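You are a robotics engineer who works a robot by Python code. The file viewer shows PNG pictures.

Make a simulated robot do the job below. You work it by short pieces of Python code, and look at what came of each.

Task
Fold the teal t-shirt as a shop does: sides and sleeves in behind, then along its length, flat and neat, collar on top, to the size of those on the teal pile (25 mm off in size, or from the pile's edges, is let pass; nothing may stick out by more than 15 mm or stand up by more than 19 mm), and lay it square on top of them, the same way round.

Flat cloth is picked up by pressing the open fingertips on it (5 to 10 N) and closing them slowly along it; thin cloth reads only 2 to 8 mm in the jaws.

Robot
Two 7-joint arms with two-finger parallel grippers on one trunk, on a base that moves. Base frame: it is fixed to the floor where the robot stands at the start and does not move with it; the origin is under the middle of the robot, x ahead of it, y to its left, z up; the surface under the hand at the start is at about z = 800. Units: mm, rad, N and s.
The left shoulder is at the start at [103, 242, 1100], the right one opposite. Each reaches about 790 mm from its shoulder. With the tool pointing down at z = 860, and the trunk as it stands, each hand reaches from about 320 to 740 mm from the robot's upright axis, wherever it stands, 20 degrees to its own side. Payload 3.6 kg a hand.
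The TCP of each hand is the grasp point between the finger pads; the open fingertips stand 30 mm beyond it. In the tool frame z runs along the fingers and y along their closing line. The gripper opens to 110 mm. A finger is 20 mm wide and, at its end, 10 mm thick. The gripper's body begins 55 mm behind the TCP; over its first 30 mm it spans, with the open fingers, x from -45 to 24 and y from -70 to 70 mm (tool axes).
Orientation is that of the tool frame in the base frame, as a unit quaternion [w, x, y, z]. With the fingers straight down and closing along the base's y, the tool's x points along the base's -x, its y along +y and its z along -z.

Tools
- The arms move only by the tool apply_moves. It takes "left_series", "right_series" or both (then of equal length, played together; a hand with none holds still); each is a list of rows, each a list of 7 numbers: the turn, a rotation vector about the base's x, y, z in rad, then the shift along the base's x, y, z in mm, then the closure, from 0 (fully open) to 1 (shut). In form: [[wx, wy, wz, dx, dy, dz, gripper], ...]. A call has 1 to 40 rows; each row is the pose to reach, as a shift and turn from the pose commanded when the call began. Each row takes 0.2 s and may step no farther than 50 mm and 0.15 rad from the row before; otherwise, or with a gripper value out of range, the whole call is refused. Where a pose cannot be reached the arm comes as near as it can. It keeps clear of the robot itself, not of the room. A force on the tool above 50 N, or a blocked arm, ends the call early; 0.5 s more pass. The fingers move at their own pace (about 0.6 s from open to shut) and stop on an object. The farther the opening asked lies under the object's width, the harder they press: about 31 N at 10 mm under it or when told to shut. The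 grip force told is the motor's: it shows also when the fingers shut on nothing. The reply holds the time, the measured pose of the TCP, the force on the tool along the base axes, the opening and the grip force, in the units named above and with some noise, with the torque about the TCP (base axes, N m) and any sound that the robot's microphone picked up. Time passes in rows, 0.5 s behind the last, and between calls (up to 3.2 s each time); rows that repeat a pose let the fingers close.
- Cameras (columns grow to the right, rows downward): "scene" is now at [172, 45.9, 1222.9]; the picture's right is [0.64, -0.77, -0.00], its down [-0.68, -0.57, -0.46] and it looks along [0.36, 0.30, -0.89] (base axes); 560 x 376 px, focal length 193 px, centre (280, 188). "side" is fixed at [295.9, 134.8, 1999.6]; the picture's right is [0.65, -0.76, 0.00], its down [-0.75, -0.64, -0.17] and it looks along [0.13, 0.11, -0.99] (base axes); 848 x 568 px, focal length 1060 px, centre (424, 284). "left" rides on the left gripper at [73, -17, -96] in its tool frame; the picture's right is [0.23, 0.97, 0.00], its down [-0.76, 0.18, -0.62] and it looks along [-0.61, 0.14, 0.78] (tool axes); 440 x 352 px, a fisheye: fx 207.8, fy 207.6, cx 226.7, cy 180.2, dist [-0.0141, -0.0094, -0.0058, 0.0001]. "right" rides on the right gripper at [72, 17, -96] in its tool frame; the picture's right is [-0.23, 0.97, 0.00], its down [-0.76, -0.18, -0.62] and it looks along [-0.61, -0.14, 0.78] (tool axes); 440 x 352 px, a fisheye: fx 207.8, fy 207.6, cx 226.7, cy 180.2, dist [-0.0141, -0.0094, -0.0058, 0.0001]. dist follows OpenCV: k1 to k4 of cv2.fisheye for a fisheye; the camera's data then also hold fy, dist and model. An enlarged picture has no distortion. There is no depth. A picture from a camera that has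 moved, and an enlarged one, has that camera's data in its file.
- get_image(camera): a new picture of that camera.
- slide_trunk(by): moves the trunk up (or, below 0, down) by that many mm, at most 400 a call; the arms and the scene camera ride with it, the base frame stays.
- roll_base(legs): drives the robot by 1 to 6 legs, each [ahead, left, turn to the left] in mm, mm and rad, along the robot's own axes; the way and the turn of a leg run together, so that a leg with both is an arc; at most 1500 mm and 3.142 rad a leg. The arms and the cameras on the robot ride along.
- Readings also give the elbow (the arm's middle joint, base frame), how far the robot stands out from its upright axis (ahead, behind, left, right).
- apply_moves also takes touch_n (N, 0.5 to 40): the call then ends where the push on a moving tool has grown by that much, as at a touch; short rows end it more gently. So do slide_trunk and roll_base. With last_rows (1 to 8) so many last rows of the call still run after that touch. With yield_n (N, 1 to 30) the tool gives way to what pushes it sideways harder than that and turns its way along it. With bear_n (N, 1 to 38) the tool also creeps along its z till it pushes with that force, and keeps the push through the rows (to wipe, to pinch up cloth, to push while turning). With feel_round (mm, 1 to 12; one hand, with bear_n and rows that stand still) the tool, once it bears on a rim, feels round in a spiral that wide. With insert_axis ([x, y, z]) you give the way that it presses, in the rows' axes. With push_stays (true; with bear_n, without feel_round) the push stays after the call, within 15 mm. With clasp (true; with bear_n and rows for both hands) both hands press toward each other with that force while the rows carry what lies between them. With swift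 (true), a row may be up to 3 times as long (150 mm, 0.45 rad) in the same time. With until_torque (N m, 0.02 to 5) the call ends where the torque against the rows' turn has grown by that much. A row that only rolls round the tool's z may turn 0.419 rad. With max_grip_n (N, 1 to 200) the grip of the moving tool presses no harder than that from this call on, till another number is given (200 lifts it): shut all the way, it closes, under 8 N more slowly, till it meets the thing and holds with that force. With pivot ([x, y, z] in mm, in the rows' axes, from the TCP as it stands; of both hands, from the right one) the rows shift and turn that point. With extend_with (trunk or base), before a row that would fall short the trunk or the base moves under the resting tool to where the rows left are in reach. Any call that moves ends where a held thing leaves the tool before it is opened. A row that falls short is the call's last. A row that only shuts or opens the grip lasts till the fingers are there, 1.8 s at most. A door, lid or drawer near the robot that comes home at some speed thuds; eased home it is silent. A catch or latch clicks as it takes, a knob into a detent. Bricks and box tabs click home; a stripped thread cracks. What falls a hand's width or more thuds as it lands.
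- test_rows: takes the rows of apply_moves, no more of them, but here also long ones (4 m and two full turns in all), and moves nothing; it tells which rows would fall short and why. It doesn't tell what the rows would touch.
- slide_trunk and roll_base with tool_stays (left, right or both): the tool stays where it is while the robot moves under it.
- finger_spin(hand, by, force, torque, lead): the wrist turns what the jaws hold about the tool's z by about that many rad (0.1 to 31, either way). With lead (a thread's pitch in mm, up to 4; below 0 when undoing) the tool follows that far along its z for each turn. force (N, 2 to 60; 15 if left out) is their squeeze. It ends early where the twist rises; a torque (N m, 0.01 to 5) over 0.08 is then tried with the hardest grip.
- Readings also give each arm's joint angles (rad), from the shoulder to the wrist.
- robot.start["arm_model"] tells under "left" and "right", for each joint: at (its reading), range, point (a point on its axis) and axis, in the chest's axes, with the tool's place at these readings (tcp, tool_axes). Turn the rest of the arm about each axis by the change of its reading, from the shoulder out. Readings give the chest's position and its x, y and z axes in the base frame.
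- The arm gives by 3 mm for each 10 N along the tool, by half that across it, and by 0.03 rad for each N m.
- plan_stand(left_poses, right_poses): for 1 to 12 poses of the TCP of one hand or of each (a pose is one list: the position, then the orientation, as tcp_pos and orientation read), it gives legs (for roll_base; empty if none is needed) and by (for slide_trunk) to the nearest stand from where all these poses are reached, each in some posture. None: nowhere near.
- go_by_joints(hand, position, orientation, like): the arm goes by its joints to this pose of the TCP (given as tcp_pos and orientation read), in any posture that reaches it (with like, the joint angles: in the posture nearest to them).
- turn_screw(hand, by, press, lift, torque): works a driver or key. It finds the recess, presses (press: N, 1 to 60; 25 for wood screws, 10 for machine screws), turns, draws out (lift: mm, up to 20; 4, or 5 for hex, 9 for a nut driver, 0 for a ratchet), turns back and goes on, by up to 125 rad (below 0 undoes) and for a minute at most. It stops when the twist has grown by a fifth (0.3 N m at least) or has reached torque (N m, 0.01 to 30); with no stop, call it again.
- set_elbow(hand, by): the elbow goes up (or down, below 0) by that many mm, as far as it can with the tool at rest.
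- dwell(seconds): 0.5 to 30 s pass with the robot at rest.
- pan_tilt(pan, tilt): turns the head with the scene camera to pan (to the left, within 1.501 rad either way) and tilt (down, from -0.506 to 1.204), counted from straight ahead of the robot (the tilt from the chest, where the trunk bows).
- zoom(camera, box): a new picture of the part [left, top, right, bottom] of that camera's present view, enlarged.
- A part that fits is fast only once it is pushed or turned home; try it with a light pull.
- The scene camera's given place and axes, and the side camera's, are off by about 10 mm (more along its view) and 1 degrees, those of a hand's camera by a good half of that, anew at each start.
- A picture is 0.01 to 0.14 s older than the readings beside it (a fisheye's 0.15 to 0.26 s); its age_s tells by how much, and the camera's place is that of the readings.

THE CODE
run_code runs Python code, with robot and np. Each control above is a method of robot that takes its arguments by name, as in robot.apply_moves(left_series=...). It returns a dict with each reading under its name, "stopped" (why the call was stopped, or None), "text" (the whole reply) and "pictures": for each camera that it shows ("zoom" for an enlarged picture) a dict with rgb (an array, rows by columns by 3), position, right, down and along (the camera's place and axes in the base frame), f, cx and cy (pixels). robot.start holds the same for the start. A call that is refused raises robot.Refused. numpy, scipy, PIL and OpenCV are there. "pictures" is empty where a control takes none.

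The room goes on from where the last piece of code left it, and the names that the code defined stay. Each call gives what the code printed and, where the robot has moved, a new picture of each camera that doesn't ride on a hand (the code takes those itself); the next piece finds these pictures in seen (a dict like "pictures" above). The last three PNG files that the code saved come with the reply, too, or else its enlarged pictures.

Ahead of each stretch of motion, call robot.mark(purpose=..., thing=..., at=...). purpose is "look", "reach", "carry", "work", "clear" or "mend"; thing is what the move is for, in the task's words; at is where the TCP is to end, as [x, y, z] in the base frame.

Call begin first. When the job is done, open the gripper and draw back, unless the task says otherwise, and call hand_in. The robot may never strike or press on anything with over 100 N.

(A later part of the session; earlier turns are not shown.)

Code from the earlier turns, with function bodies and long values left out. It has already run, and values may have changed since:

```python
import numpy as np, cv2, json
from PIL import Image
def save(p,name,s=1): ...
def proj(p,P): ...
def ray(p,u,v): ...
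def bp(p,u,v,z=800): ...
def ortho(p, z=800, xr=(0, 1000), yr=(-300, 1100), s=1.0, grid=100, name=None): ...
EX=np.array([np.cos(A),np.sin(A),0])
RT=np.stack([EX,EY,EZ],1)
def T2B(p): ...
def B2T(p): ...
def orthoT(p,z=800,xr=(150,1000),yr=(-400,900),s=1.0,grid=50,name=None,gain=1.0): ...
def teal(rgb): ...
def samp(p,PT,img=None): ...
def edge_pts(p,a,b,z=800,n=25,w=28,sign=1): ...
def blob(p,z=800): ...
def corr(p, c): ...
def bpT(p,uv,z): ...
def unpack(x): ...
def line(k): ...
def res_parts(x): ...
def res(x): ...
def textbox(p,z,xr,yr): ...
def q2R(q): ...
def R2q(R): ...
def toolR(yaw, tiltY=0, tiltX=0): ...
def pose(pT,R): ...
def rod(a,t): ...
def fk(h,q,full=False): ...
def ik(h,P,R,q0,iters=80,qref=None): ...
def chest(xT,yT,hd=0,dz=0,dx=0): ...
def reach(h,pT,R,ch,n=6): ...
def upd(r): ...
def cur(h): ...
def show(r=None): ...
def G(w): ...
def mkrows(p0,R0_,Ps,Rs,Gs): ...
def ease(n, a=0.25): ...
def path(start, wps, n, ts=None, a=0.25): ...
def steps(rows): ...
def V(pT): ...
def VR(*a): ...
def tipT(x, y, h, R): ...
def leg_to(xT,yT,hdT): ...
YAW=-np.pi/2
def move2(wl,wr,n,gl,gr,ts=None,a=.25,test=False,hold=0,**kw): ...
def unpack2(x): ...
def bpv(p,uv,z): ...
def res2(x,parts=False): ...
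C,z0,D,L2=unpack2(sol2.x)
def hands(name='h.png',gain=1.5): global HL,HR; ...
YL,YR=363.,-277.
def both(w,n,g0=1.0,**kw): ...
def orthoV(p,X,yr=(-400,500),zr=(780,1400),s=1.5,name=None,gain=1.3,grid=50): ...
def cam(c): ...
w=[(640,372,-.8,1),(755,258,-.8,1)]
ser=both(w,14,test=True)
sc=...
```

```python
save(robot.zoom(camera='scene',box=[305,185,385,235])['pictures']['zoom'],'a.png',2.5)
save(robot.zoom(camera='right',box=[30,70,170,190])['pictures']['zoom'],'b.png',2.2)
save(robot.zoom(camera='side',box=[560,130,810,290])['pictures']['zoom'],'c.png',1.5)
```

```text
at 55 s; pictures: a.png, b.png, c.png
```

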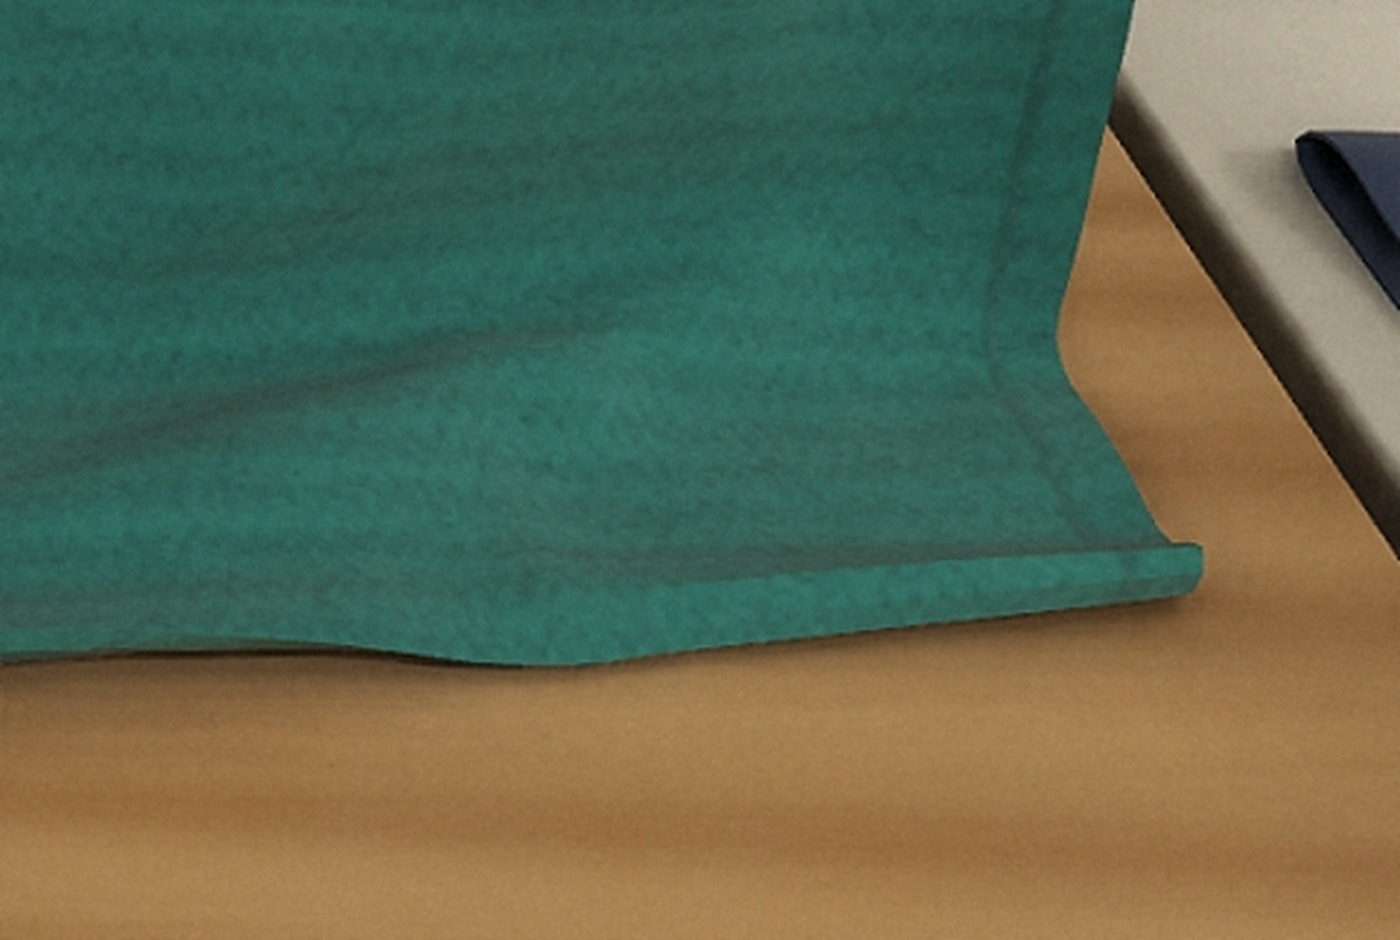

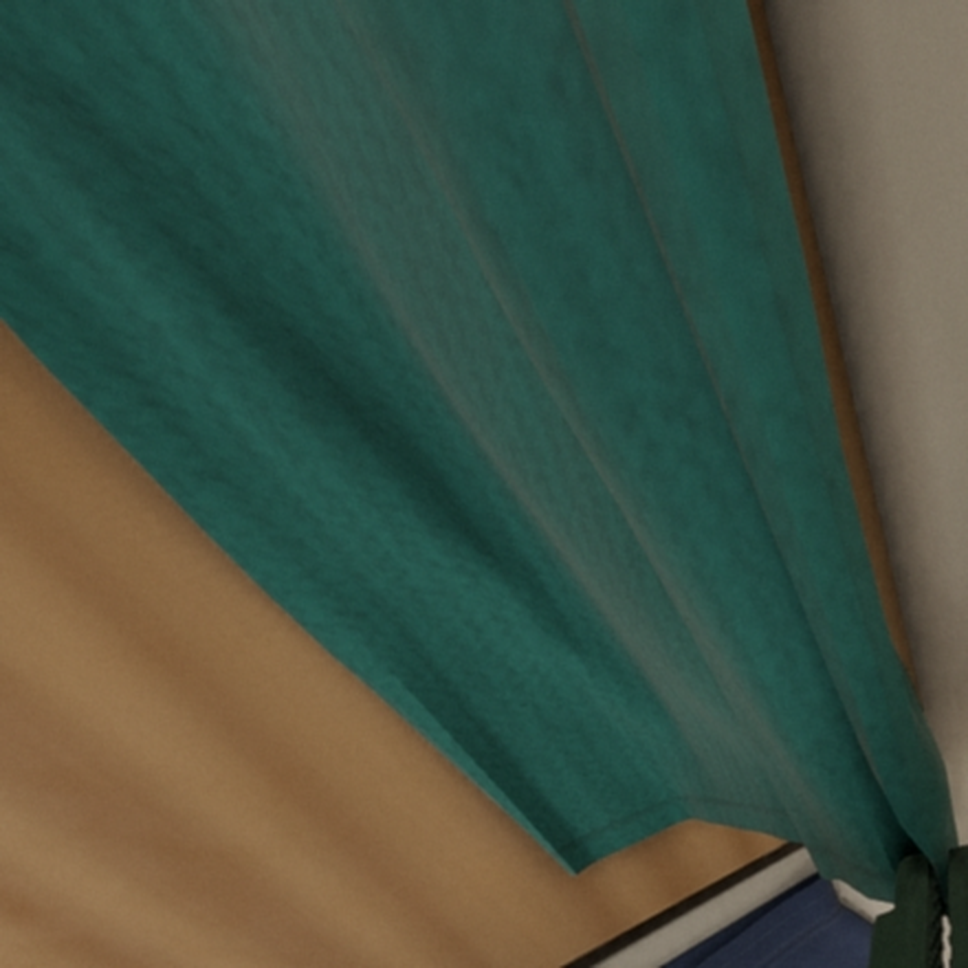

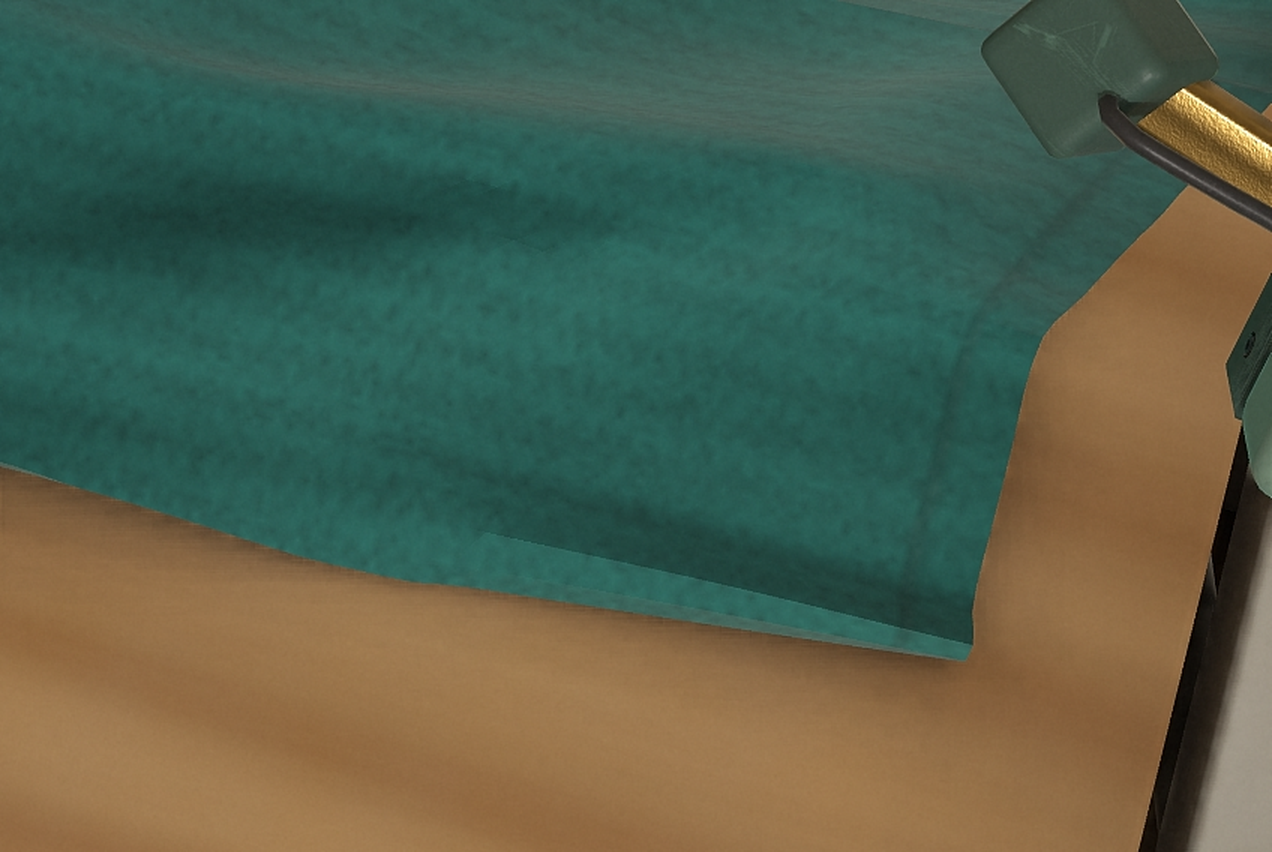

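```python
w=[(800,285,-1.05,1)]
ser=both(w,7,test=True)
if 'every row' in robot.test_rows(**ser)['text']:
    robot.mark(purpose='mend',thing='teal t-shirt: draw the rolled side edge flat',at=[float(v) for v in T2B(tipT(800,YL,285,toolR(YAW,-1.05)))])
    r=both(w,7)
    save(robot.zoom(camera='scene',box=[170,150,400,270])['pictures']['zoom'],'s.png',2.5); orthoT(cam('side'),z=803,gain=1.3,xr=(400,950),yr=(-400,550),s=1.5,name='b.png')
```

```text
left max step (np.float64(7.9), np.float64(0.043))
right max step (np.float64(7.8), np.float64(0.043))
left hand would fall short: row 6, 7 (row 6: joint 1, 2 at its end (1 is at the shoulder); short by 10.0 mm and 0.035 rad; another posture of the arm reaches the last pose; with extend_with the robot looks for a place from which the rows are in reach)
at 55 s; pictures: scene, side
```

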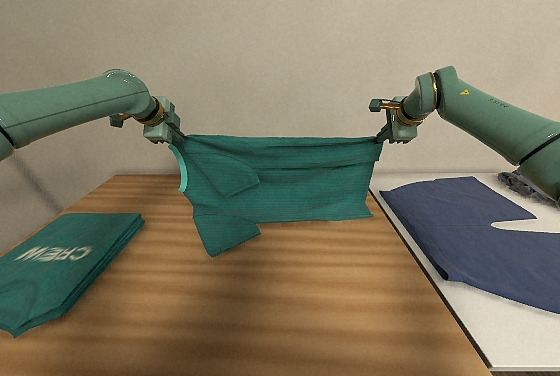

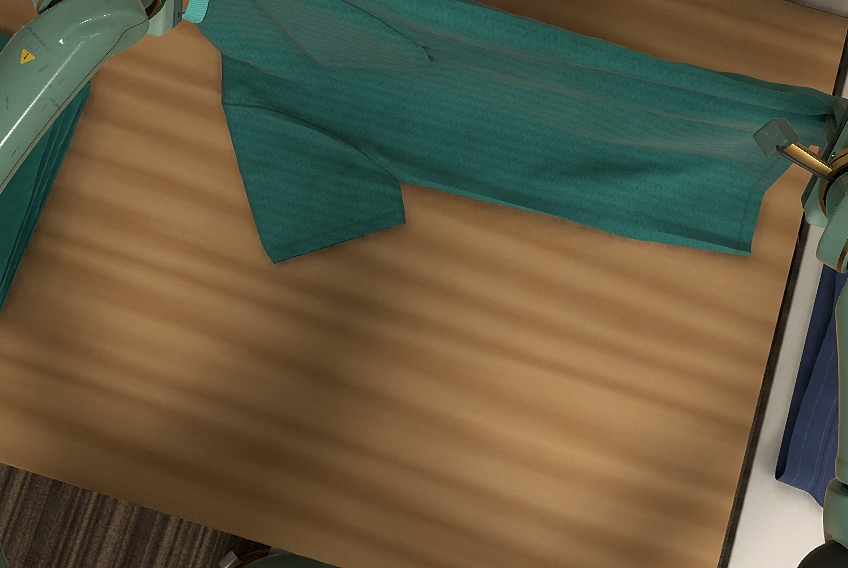

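```python
robot.mark(purpose='mend',thing='teal t-shirt: draw the rolled side edge flat',at=[float(v) for v in cur('left')[0]+55*EX])
r=robot.roll_base(legs=[[55,0,0]]); show(r); print(r['stands out'])
save(robot.zoom(camera='scene',box=[170,150,400,270])['pictures']['zoom'],'s.png',2.5); orthoT(cam('side'),z=803,gain=1.3,xr=(400,950),yr=(-400,550),s=1.5,name='b.png');
```

```text
stopped: None
left T [ 786.4  364.3 1081.1] z-axis [ 0.72  0.   -0.7 ] y-axis [ 0.7  -0.    0.72] F(T) [-0.6 -0.7 -0.8] w 3.5 gf 31.0 q [-1.01, 2.56, 1.3, 0.95, 1.82, -1.06, -0.85]
right T [ 788.4 -276.  1079.7] z-axis [ 0.72  0.   -0.7 ] y-axis [ 0.7  -0.    0.72] F(T) [-0.5 -0.3 -0.5] w 4.3 gf 10.8 q [1.9, 0.58, -1.34, 0.95, -2.33, 1.3, -1.54]
base [-11.5, 38.8, 0.408] chest [64.9, 73.6, 1105.9] t 57.1
[810.0, 310.0, 460.0, 460.0]
at 58 s; pictures: scene, side, s.png, b.png
```

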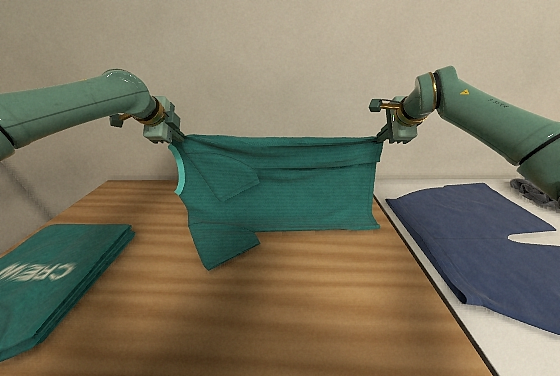

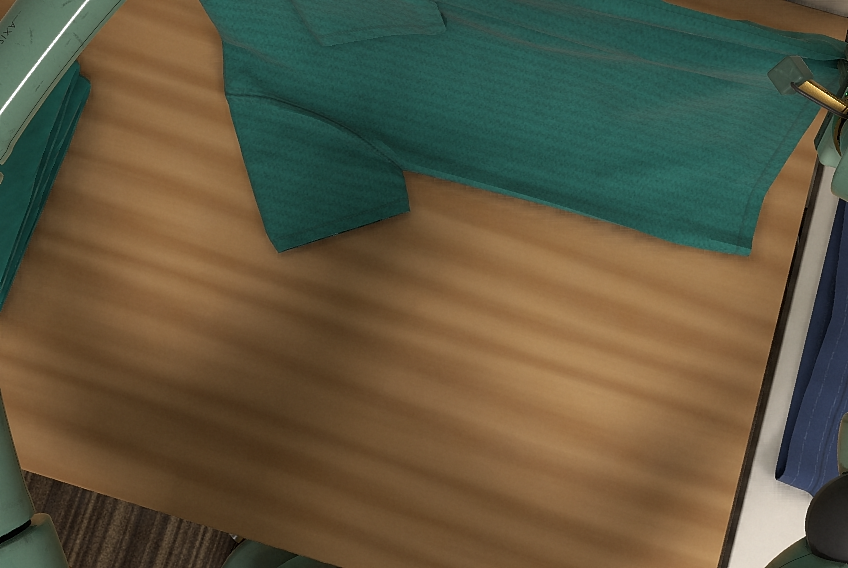

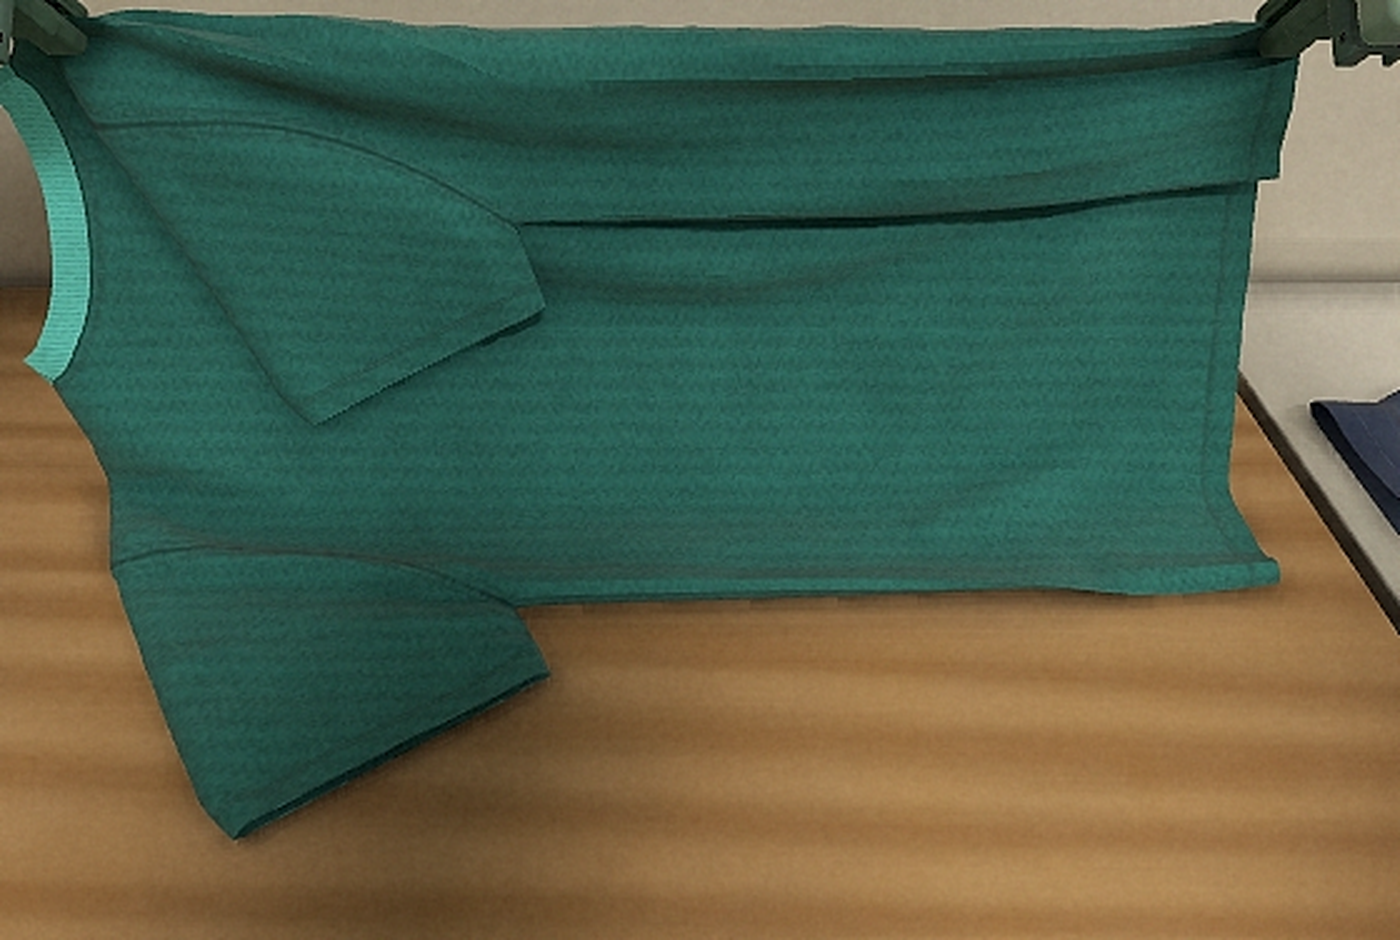

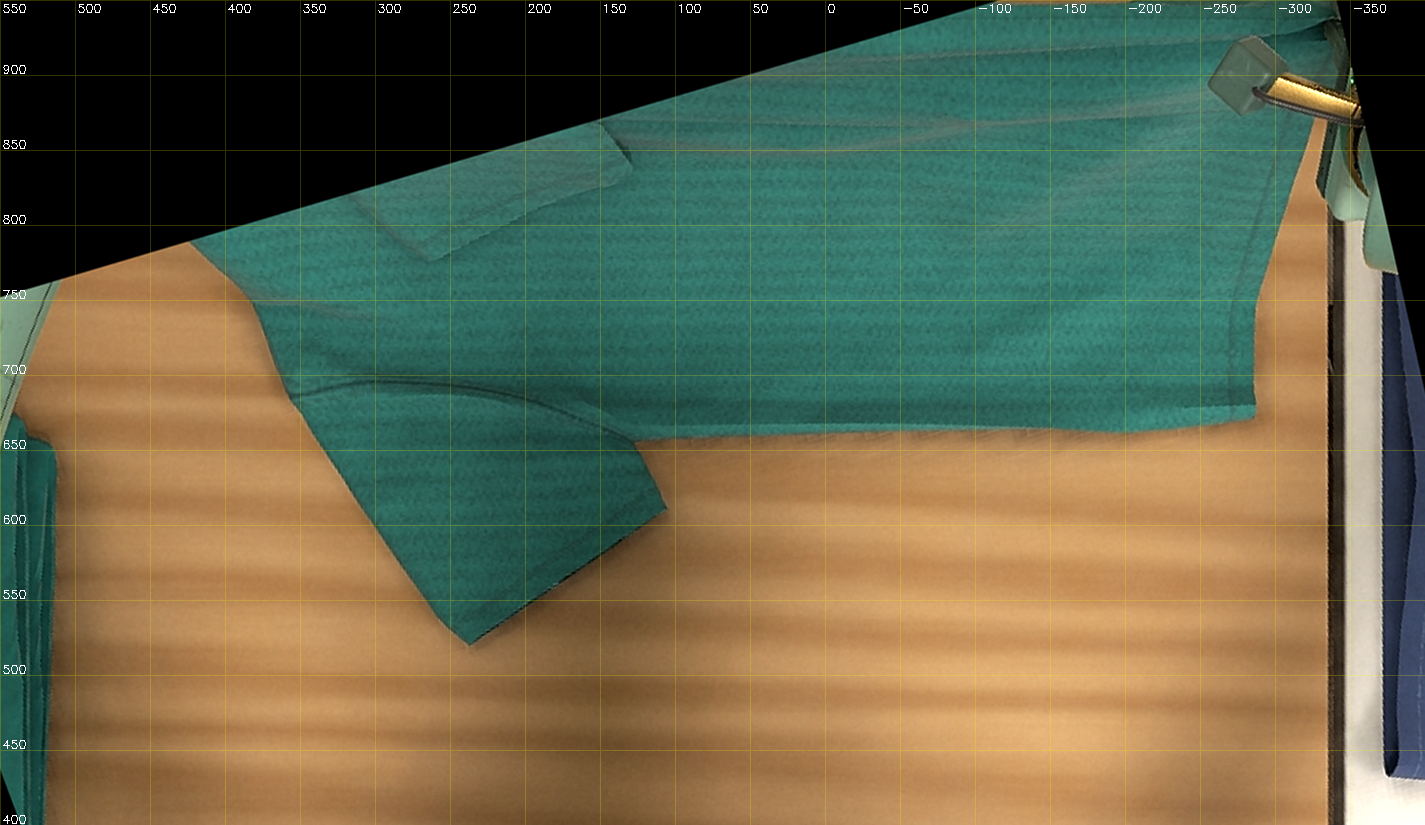

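```python
za=robot.zoom(camera='scene',box=[315,200,390,245])['pictures']['zoom']; save(za,'a.png',2.5)
zb=robot.zoom(camera='scene',box=[225,205,300,255])['pictures']['zoom']; save(zb,'b.png',2.5)
zc=robot.zoom(camera='side',box=[610,170,780,280])['pictures']['zoom']; save(zc,'c.png',1.5)
print(za['f'],zc['f'])
```

```text
1437.9 5287.0
at 58 s; pictures: a.png, b.png, c.png
```

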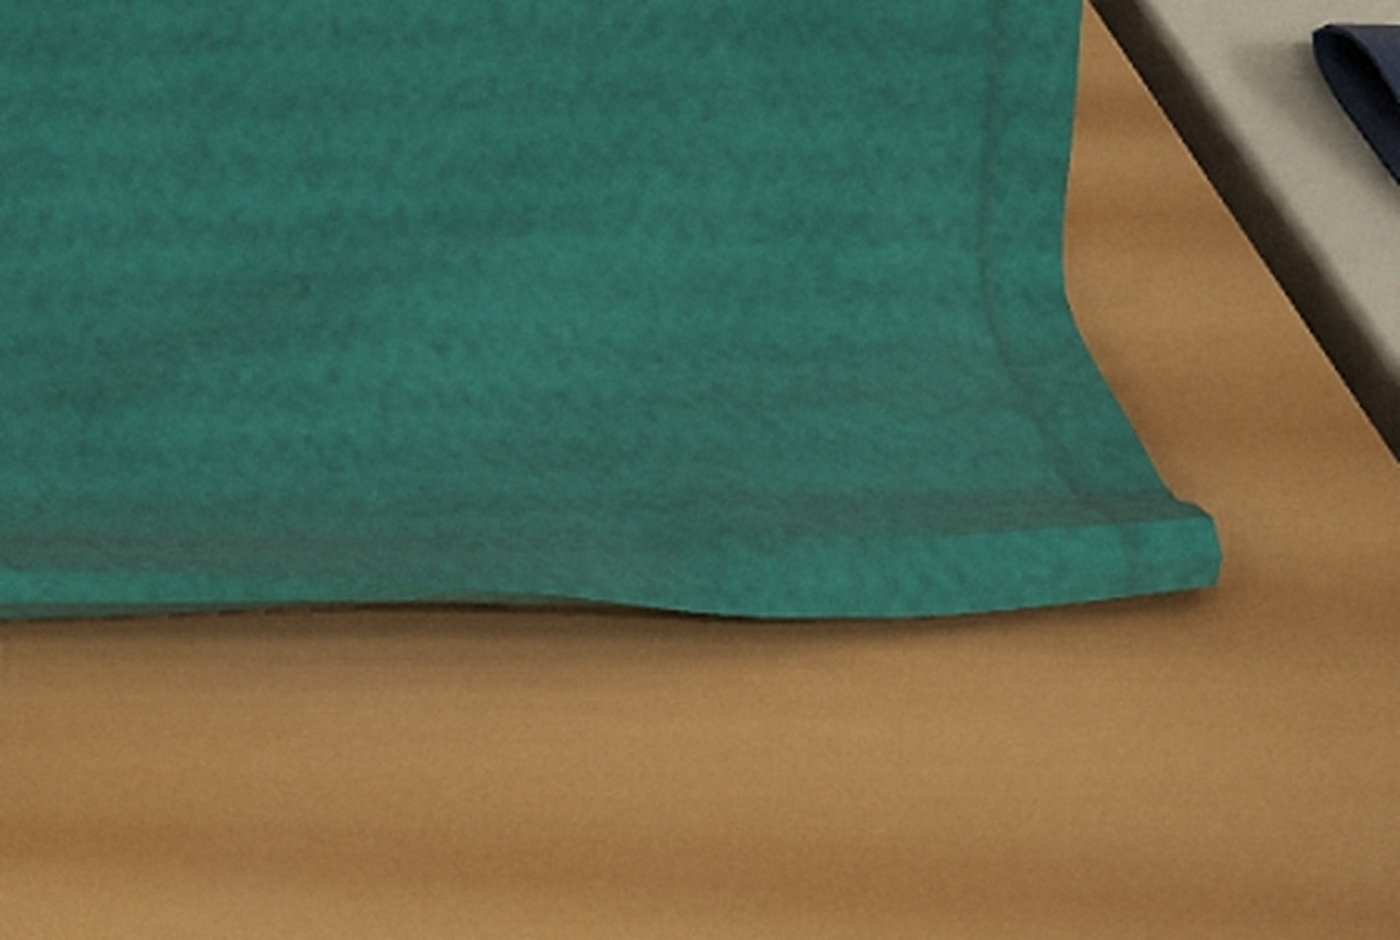

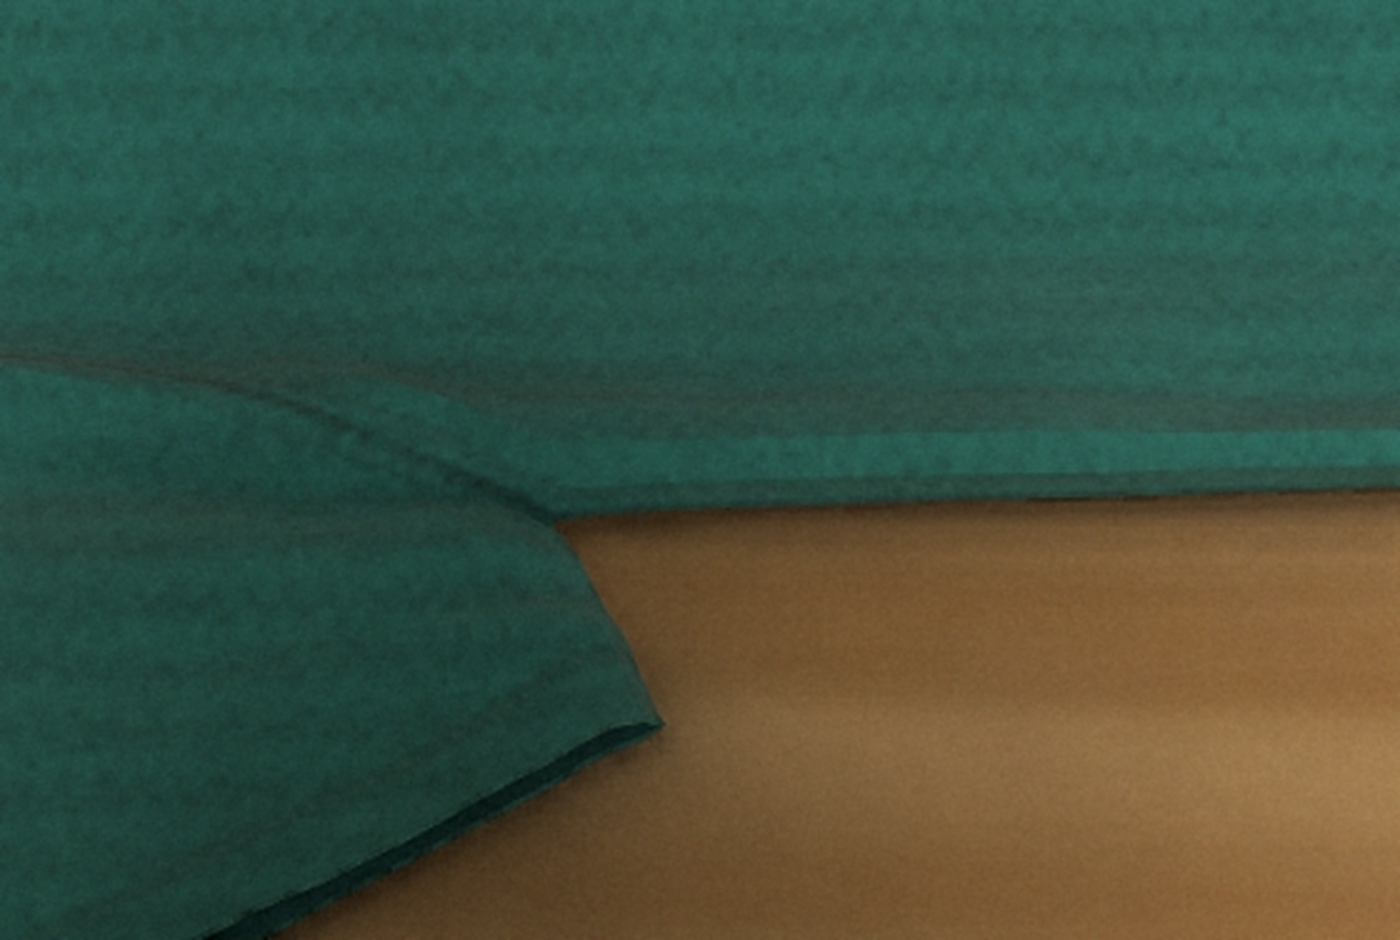

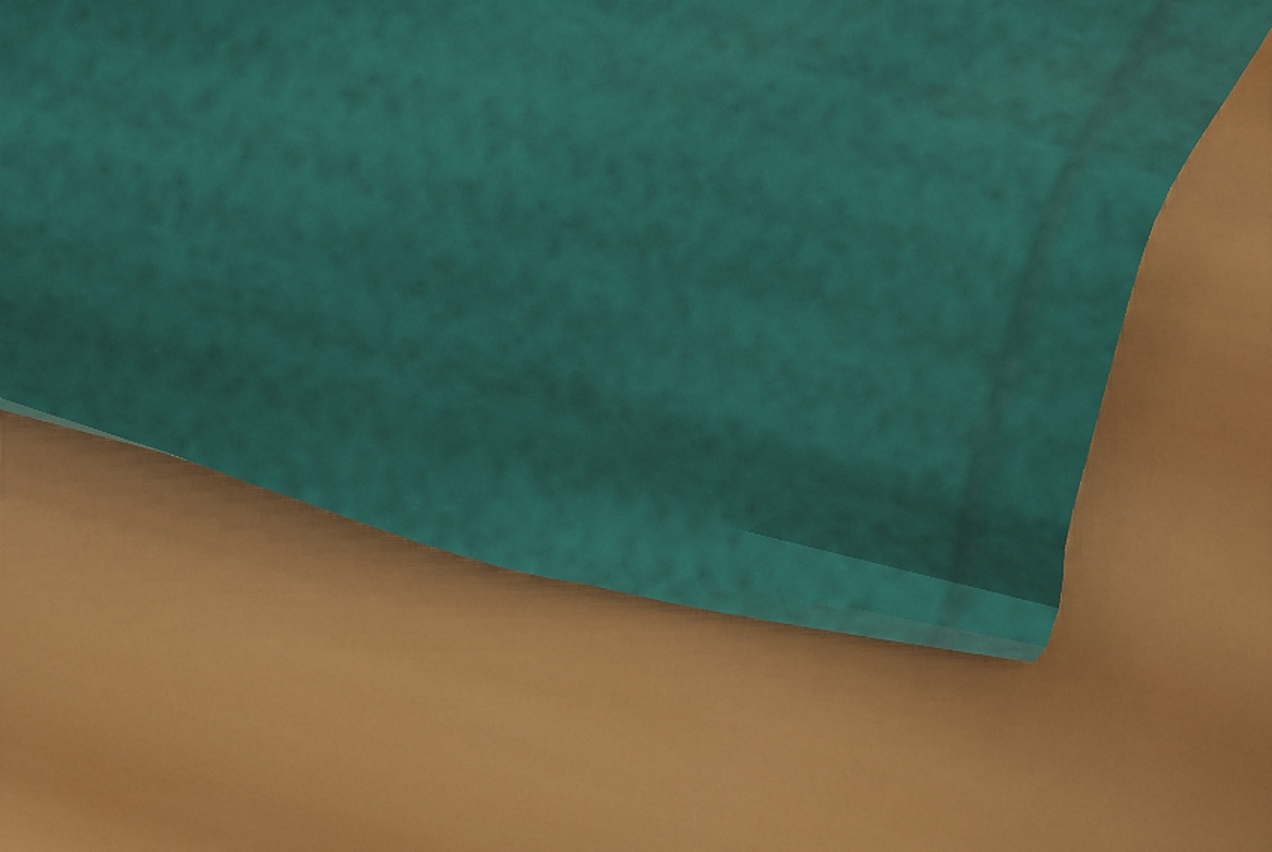

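```python
YL,YR=363.5,-276.5
w=[(775,240,-.8,1),(735,205,-.8,1),(632,105,-.78,1),(560,38,-.75,1)]
ser=both(w,26,test=True)
if 'every row' in robot.test_rows(**ser)['text']:
    robot.mark(purpose='work',thing='teal t-shirt: lay the body over both sides and sleeves',at=[float(v) for v in T2B(tipT(522,YL,8,toolR(YAW,-.75)))])
    r=both(w,26)
    save(robot.zoom(camera='scene',box=[110,170,450,320])['pictures']['zoom'],'s.png',2.5); orthoT(cam('side'),z=808,gain=1.3,xr=(400,950),yr=(-400,550),s=1.5,name='b.png'); hands()
```

```text
left max step (np.float64(15.6), np.float64(0.005))
right max step (np.float64(15.7), np.float64(0.005))
every row is in reach
left max step (np.float64(15.6), np.float64(0.005))
right max step (np.float64(15.7), np.float64(0.005))
stopped: None
left T [540.4 362.7 859.8] z-axis [ 0.68 -0.   -0.73] y-axis [ 0.73 -0.    0.68] F(T) [-0.3 -1.  -0.1] w 3.5 gf 30.7 q [-0.87, 2.03, 0.63, 2.18, 0.77, -0.95, 0.26]
right T [ 539.3 -276.   861.3] z-axis [ 0.68 -0.   -0.73] y-axis [0.73 0.   0.68] F(T) [ 0.   0.  -0.3] w 4.3 gf 10.3 q [1.75, 1.26, -1.87, 2.19, -2.86, 1.14, -0.57]
base [-11.5, 38.8, 0.408] chest [65.3, 74.0, 1105.2] t 64.8
at 65 s; pictures: scene, side, s.png, b.png, h.png
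```

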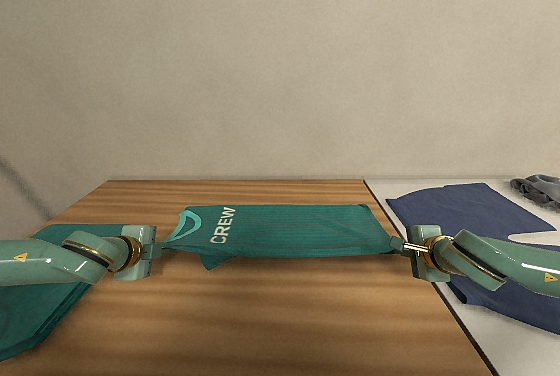

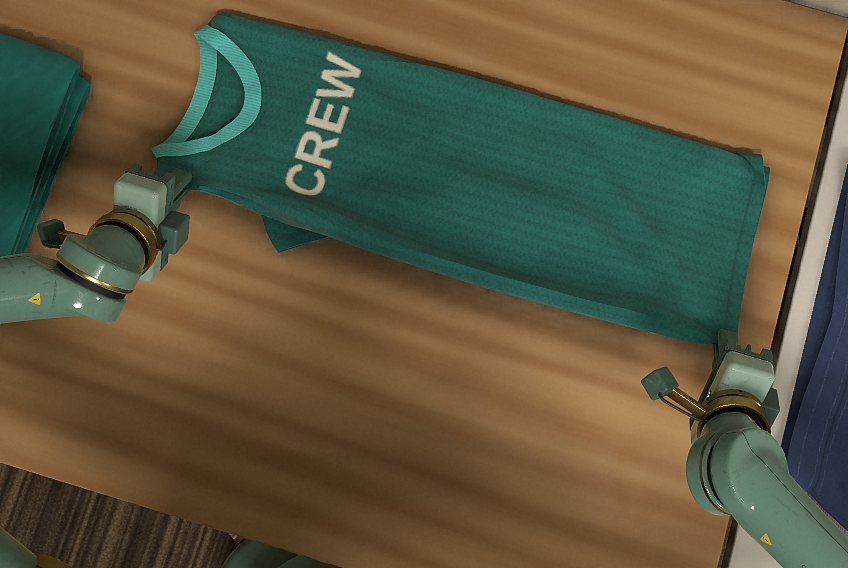

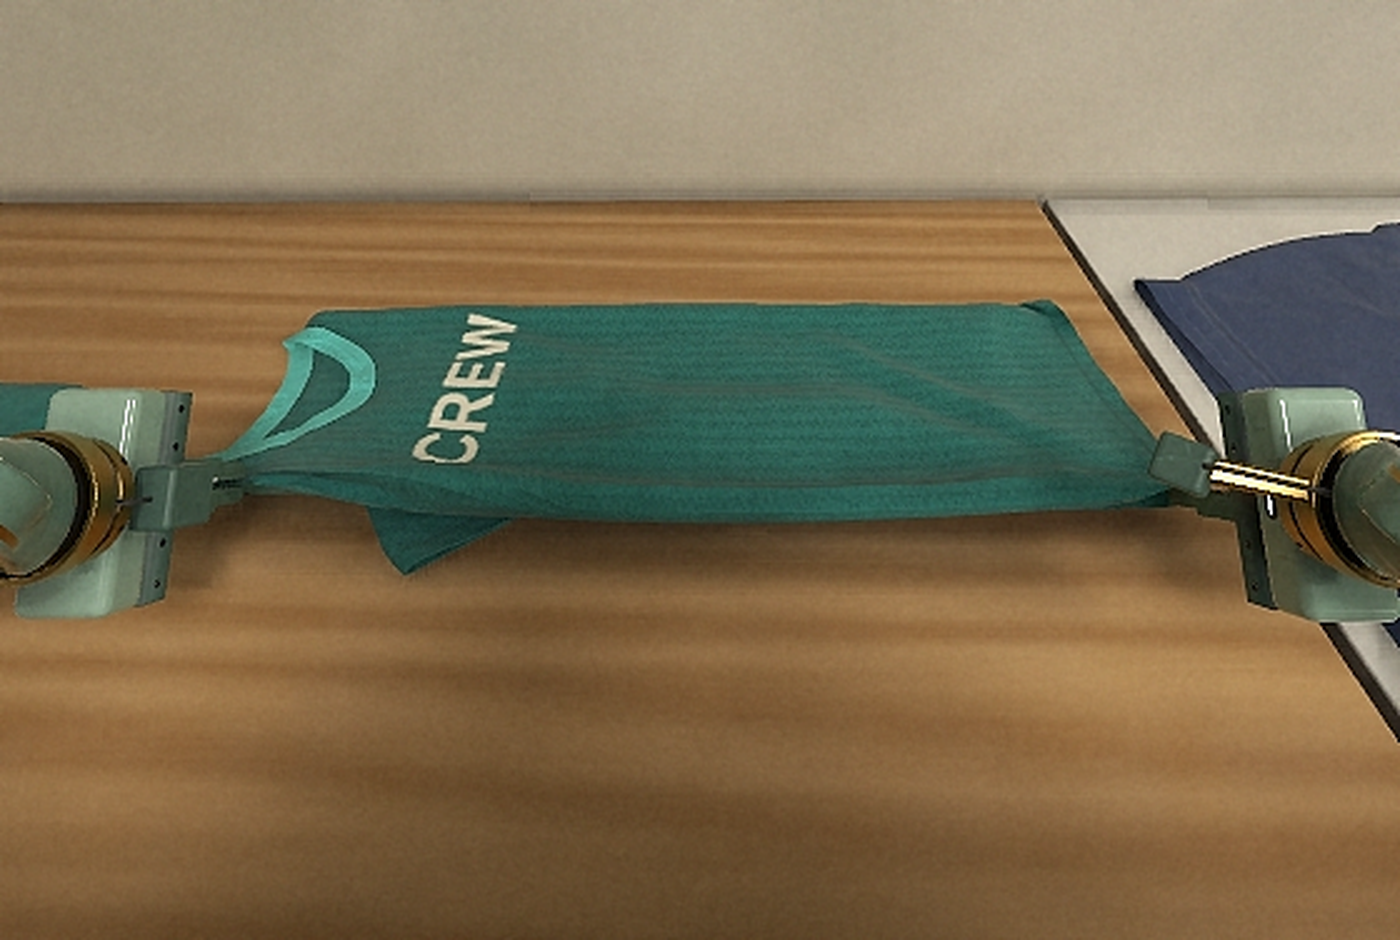

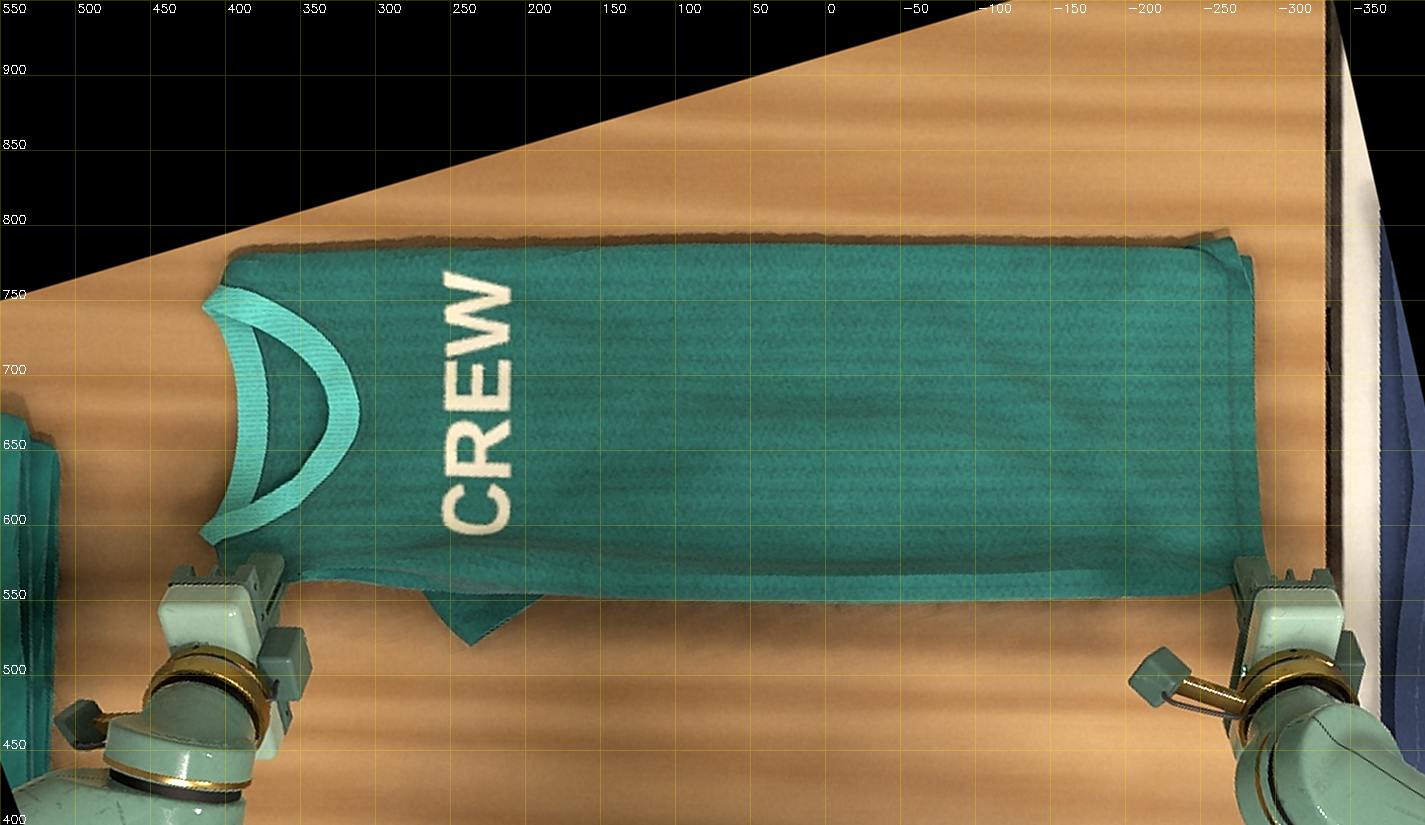

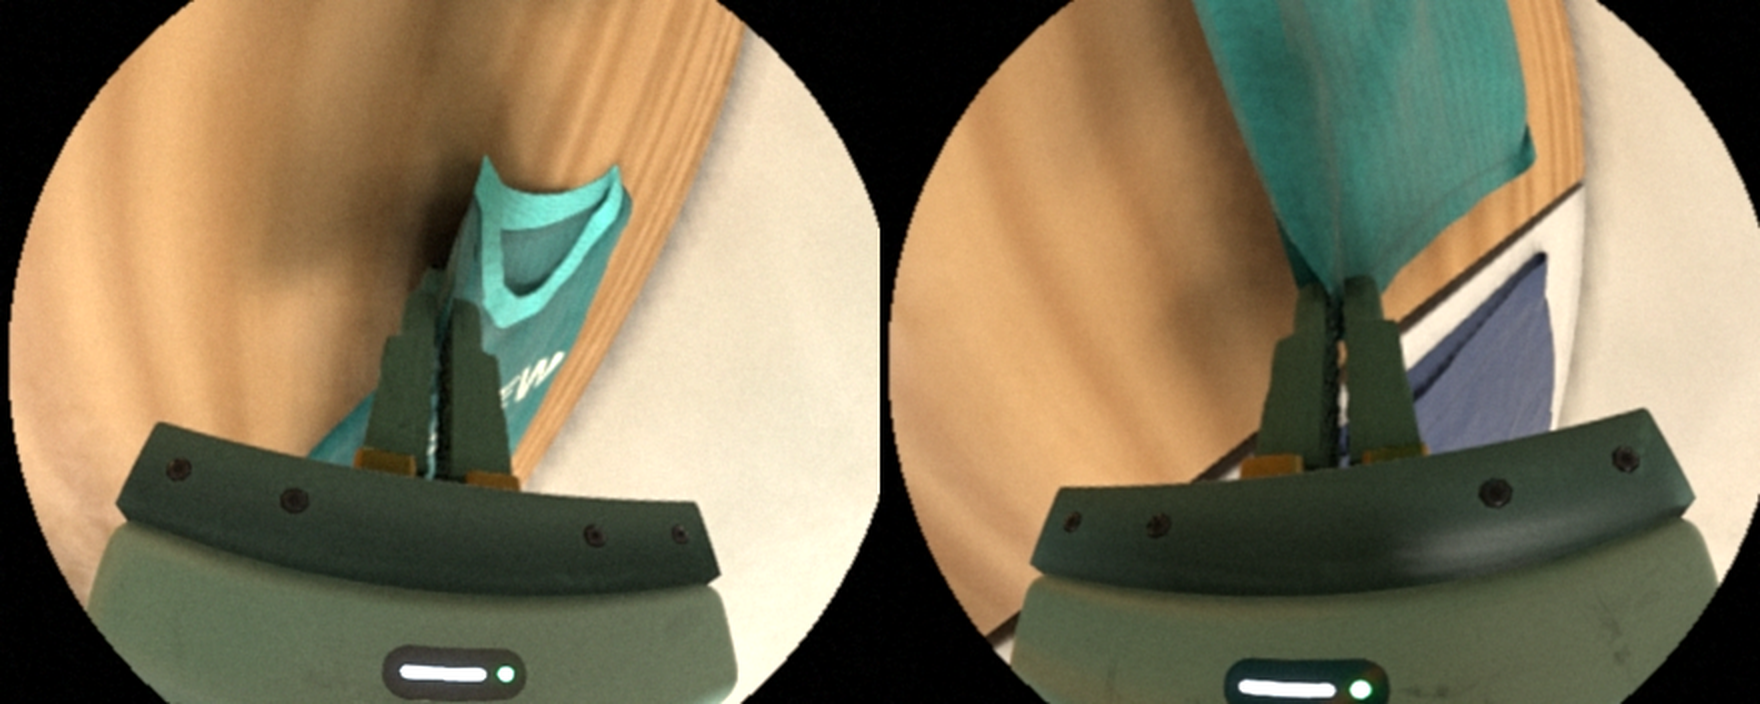

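```python
YL,YR=366.,-279.
w=[(530,24,-.75,1),(507,11,-.75,1)]
ser=both(w,9,test=True)
if 'every row' in robot.test_rows(**ser)['text']:
    r=both(w,9)
    save(robot.zoom(camera='scene',box=[110,170,450,320])['pictures']['zoom'],'s.png',2.5); orthoT(cam('side'),z=810,gain=1.3,xr=(400,950),yr=(-400,550),s=1.5,name='b.png'); hands()
```

```text
left max step (np.float64(8.2), np.float64(0.001))
right max step (np.float64(8.1), np.float64(0.001))
right hand would fall short: row 3, 4, 5, 6, 7, 8, 9 (row 3: joint 5 at its end (1 is at the shoulder); short by 10.0 mm and 0.017 rad; another posture of the arm reaches the last pose; with extend_with the robot looks for a place from which the rows are in reach)
at 65 s; pictures: scene, side
```

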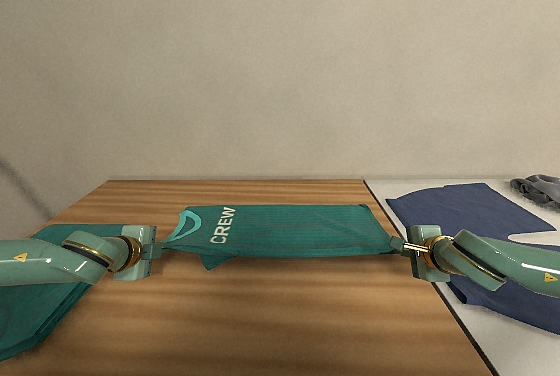

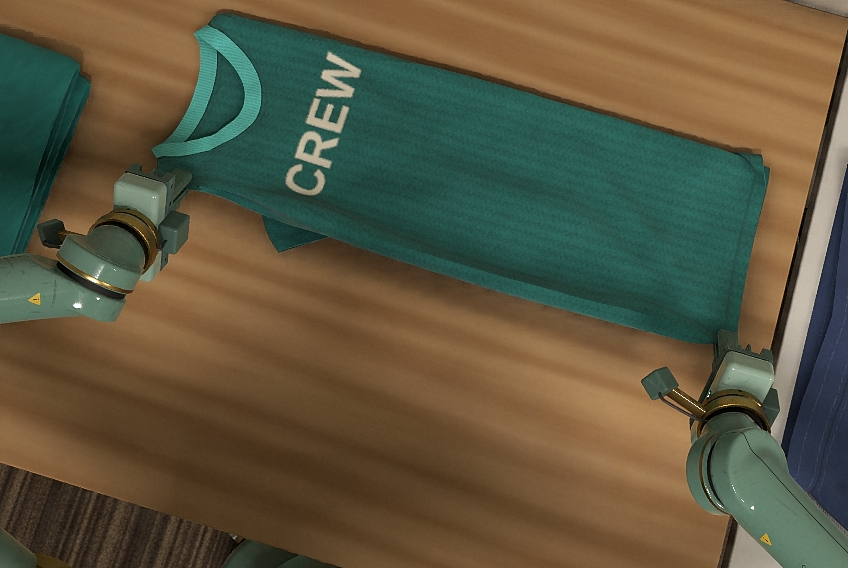

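```python
for t in (-.65,-.55,-.45,-.35):
    print(t); both([(530,24,(-.75+t)/2,1),(507,11,t,1),(495,11,t,1),(480,40,t,1)],14,test=True)
```

```text
-0.65
left max step (np.float64(9.4), np.float64(0.018))
right max step (np.float64(9.3), np.float64(0.018))
right hand would fall short: row 9, 10 (row 9: joint 5 at its end (1 is at the shoulder); short by 9.0 mm and 0.0 rad; another posture of the arm reaches the last pose; with extend_with the robot looks for a place from which the rows are in reach)
-0.55
left max step (np.float64(9.7), np.float64(0.031))
right max step (np.float64(9.6), np.float64(0.03))
every row is in reach
-0.45
left max step (np.float64(11.8), np.float64(0.039))
right max step (np.float64(11.7), np.float64(0.039))
every row is in reach
-0.35
left max step (np.float64(12.2), np.float64(0.048))
right max step (np.float64(12.2), np.float64(0.047))
every row is in reach
at 65 s; pictures: scene, side
```

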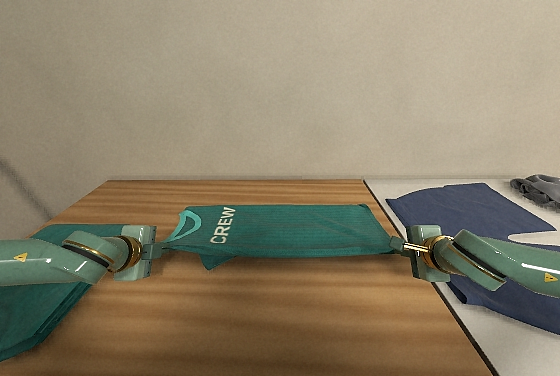

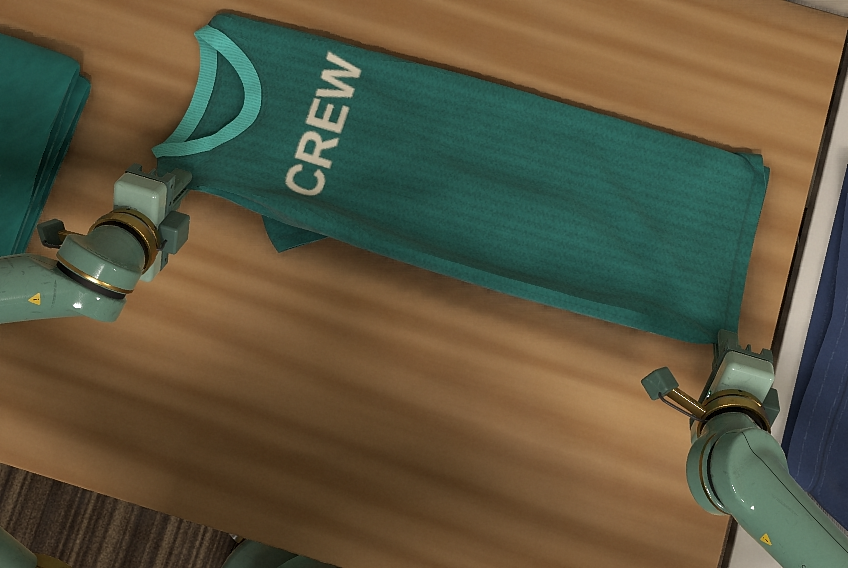

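```python
r=both([(530,24,-.65,1),(509,12,-.55,1)],9)
save(robot.zoom(camera='scene',box=[110,170,450,320])['pictures']['zoom'],'s.png',2.5); orthoT(cam('side'),z=810,gain=1.3,xr=(400,950),yr=(-400,550),s=1.5,name='b.png'); hands()
```

```text
left max step (np.float64(8.4), np.float64(0.027))
right max step (np.float64(8.3), np.float64(0.027))
stopped: None
left T [493.3 366.2 839. ] z-axis [ 0.52 -0.   -0.85] y-axis [0.85 0.01 0.52] F(T) [ 0.3 -1.4  0. ] w 3.5 gf 31.0 q [-0.78, 2.02, 0.52, 2.24, 1.02, -0.96, 0.13]
right T [ 493.4 -279.2  838.9] z-axis [ 0.52 -0.   -0.85] y-axis [ 0.85 -0.    0.52] F(T) [ 0.1  0.6 -0.1] w 4.3 gf 10.2 q [1.75, 1.3, -1.89, 2.25, -2.7, 1.22, -0.7]
base [-11.5, 38.8, 0.408] chest [65.4, 74.0, 1105.2] t 66.9
at 67 s; pictures: scene, side, s.png, b.png, h.png
```

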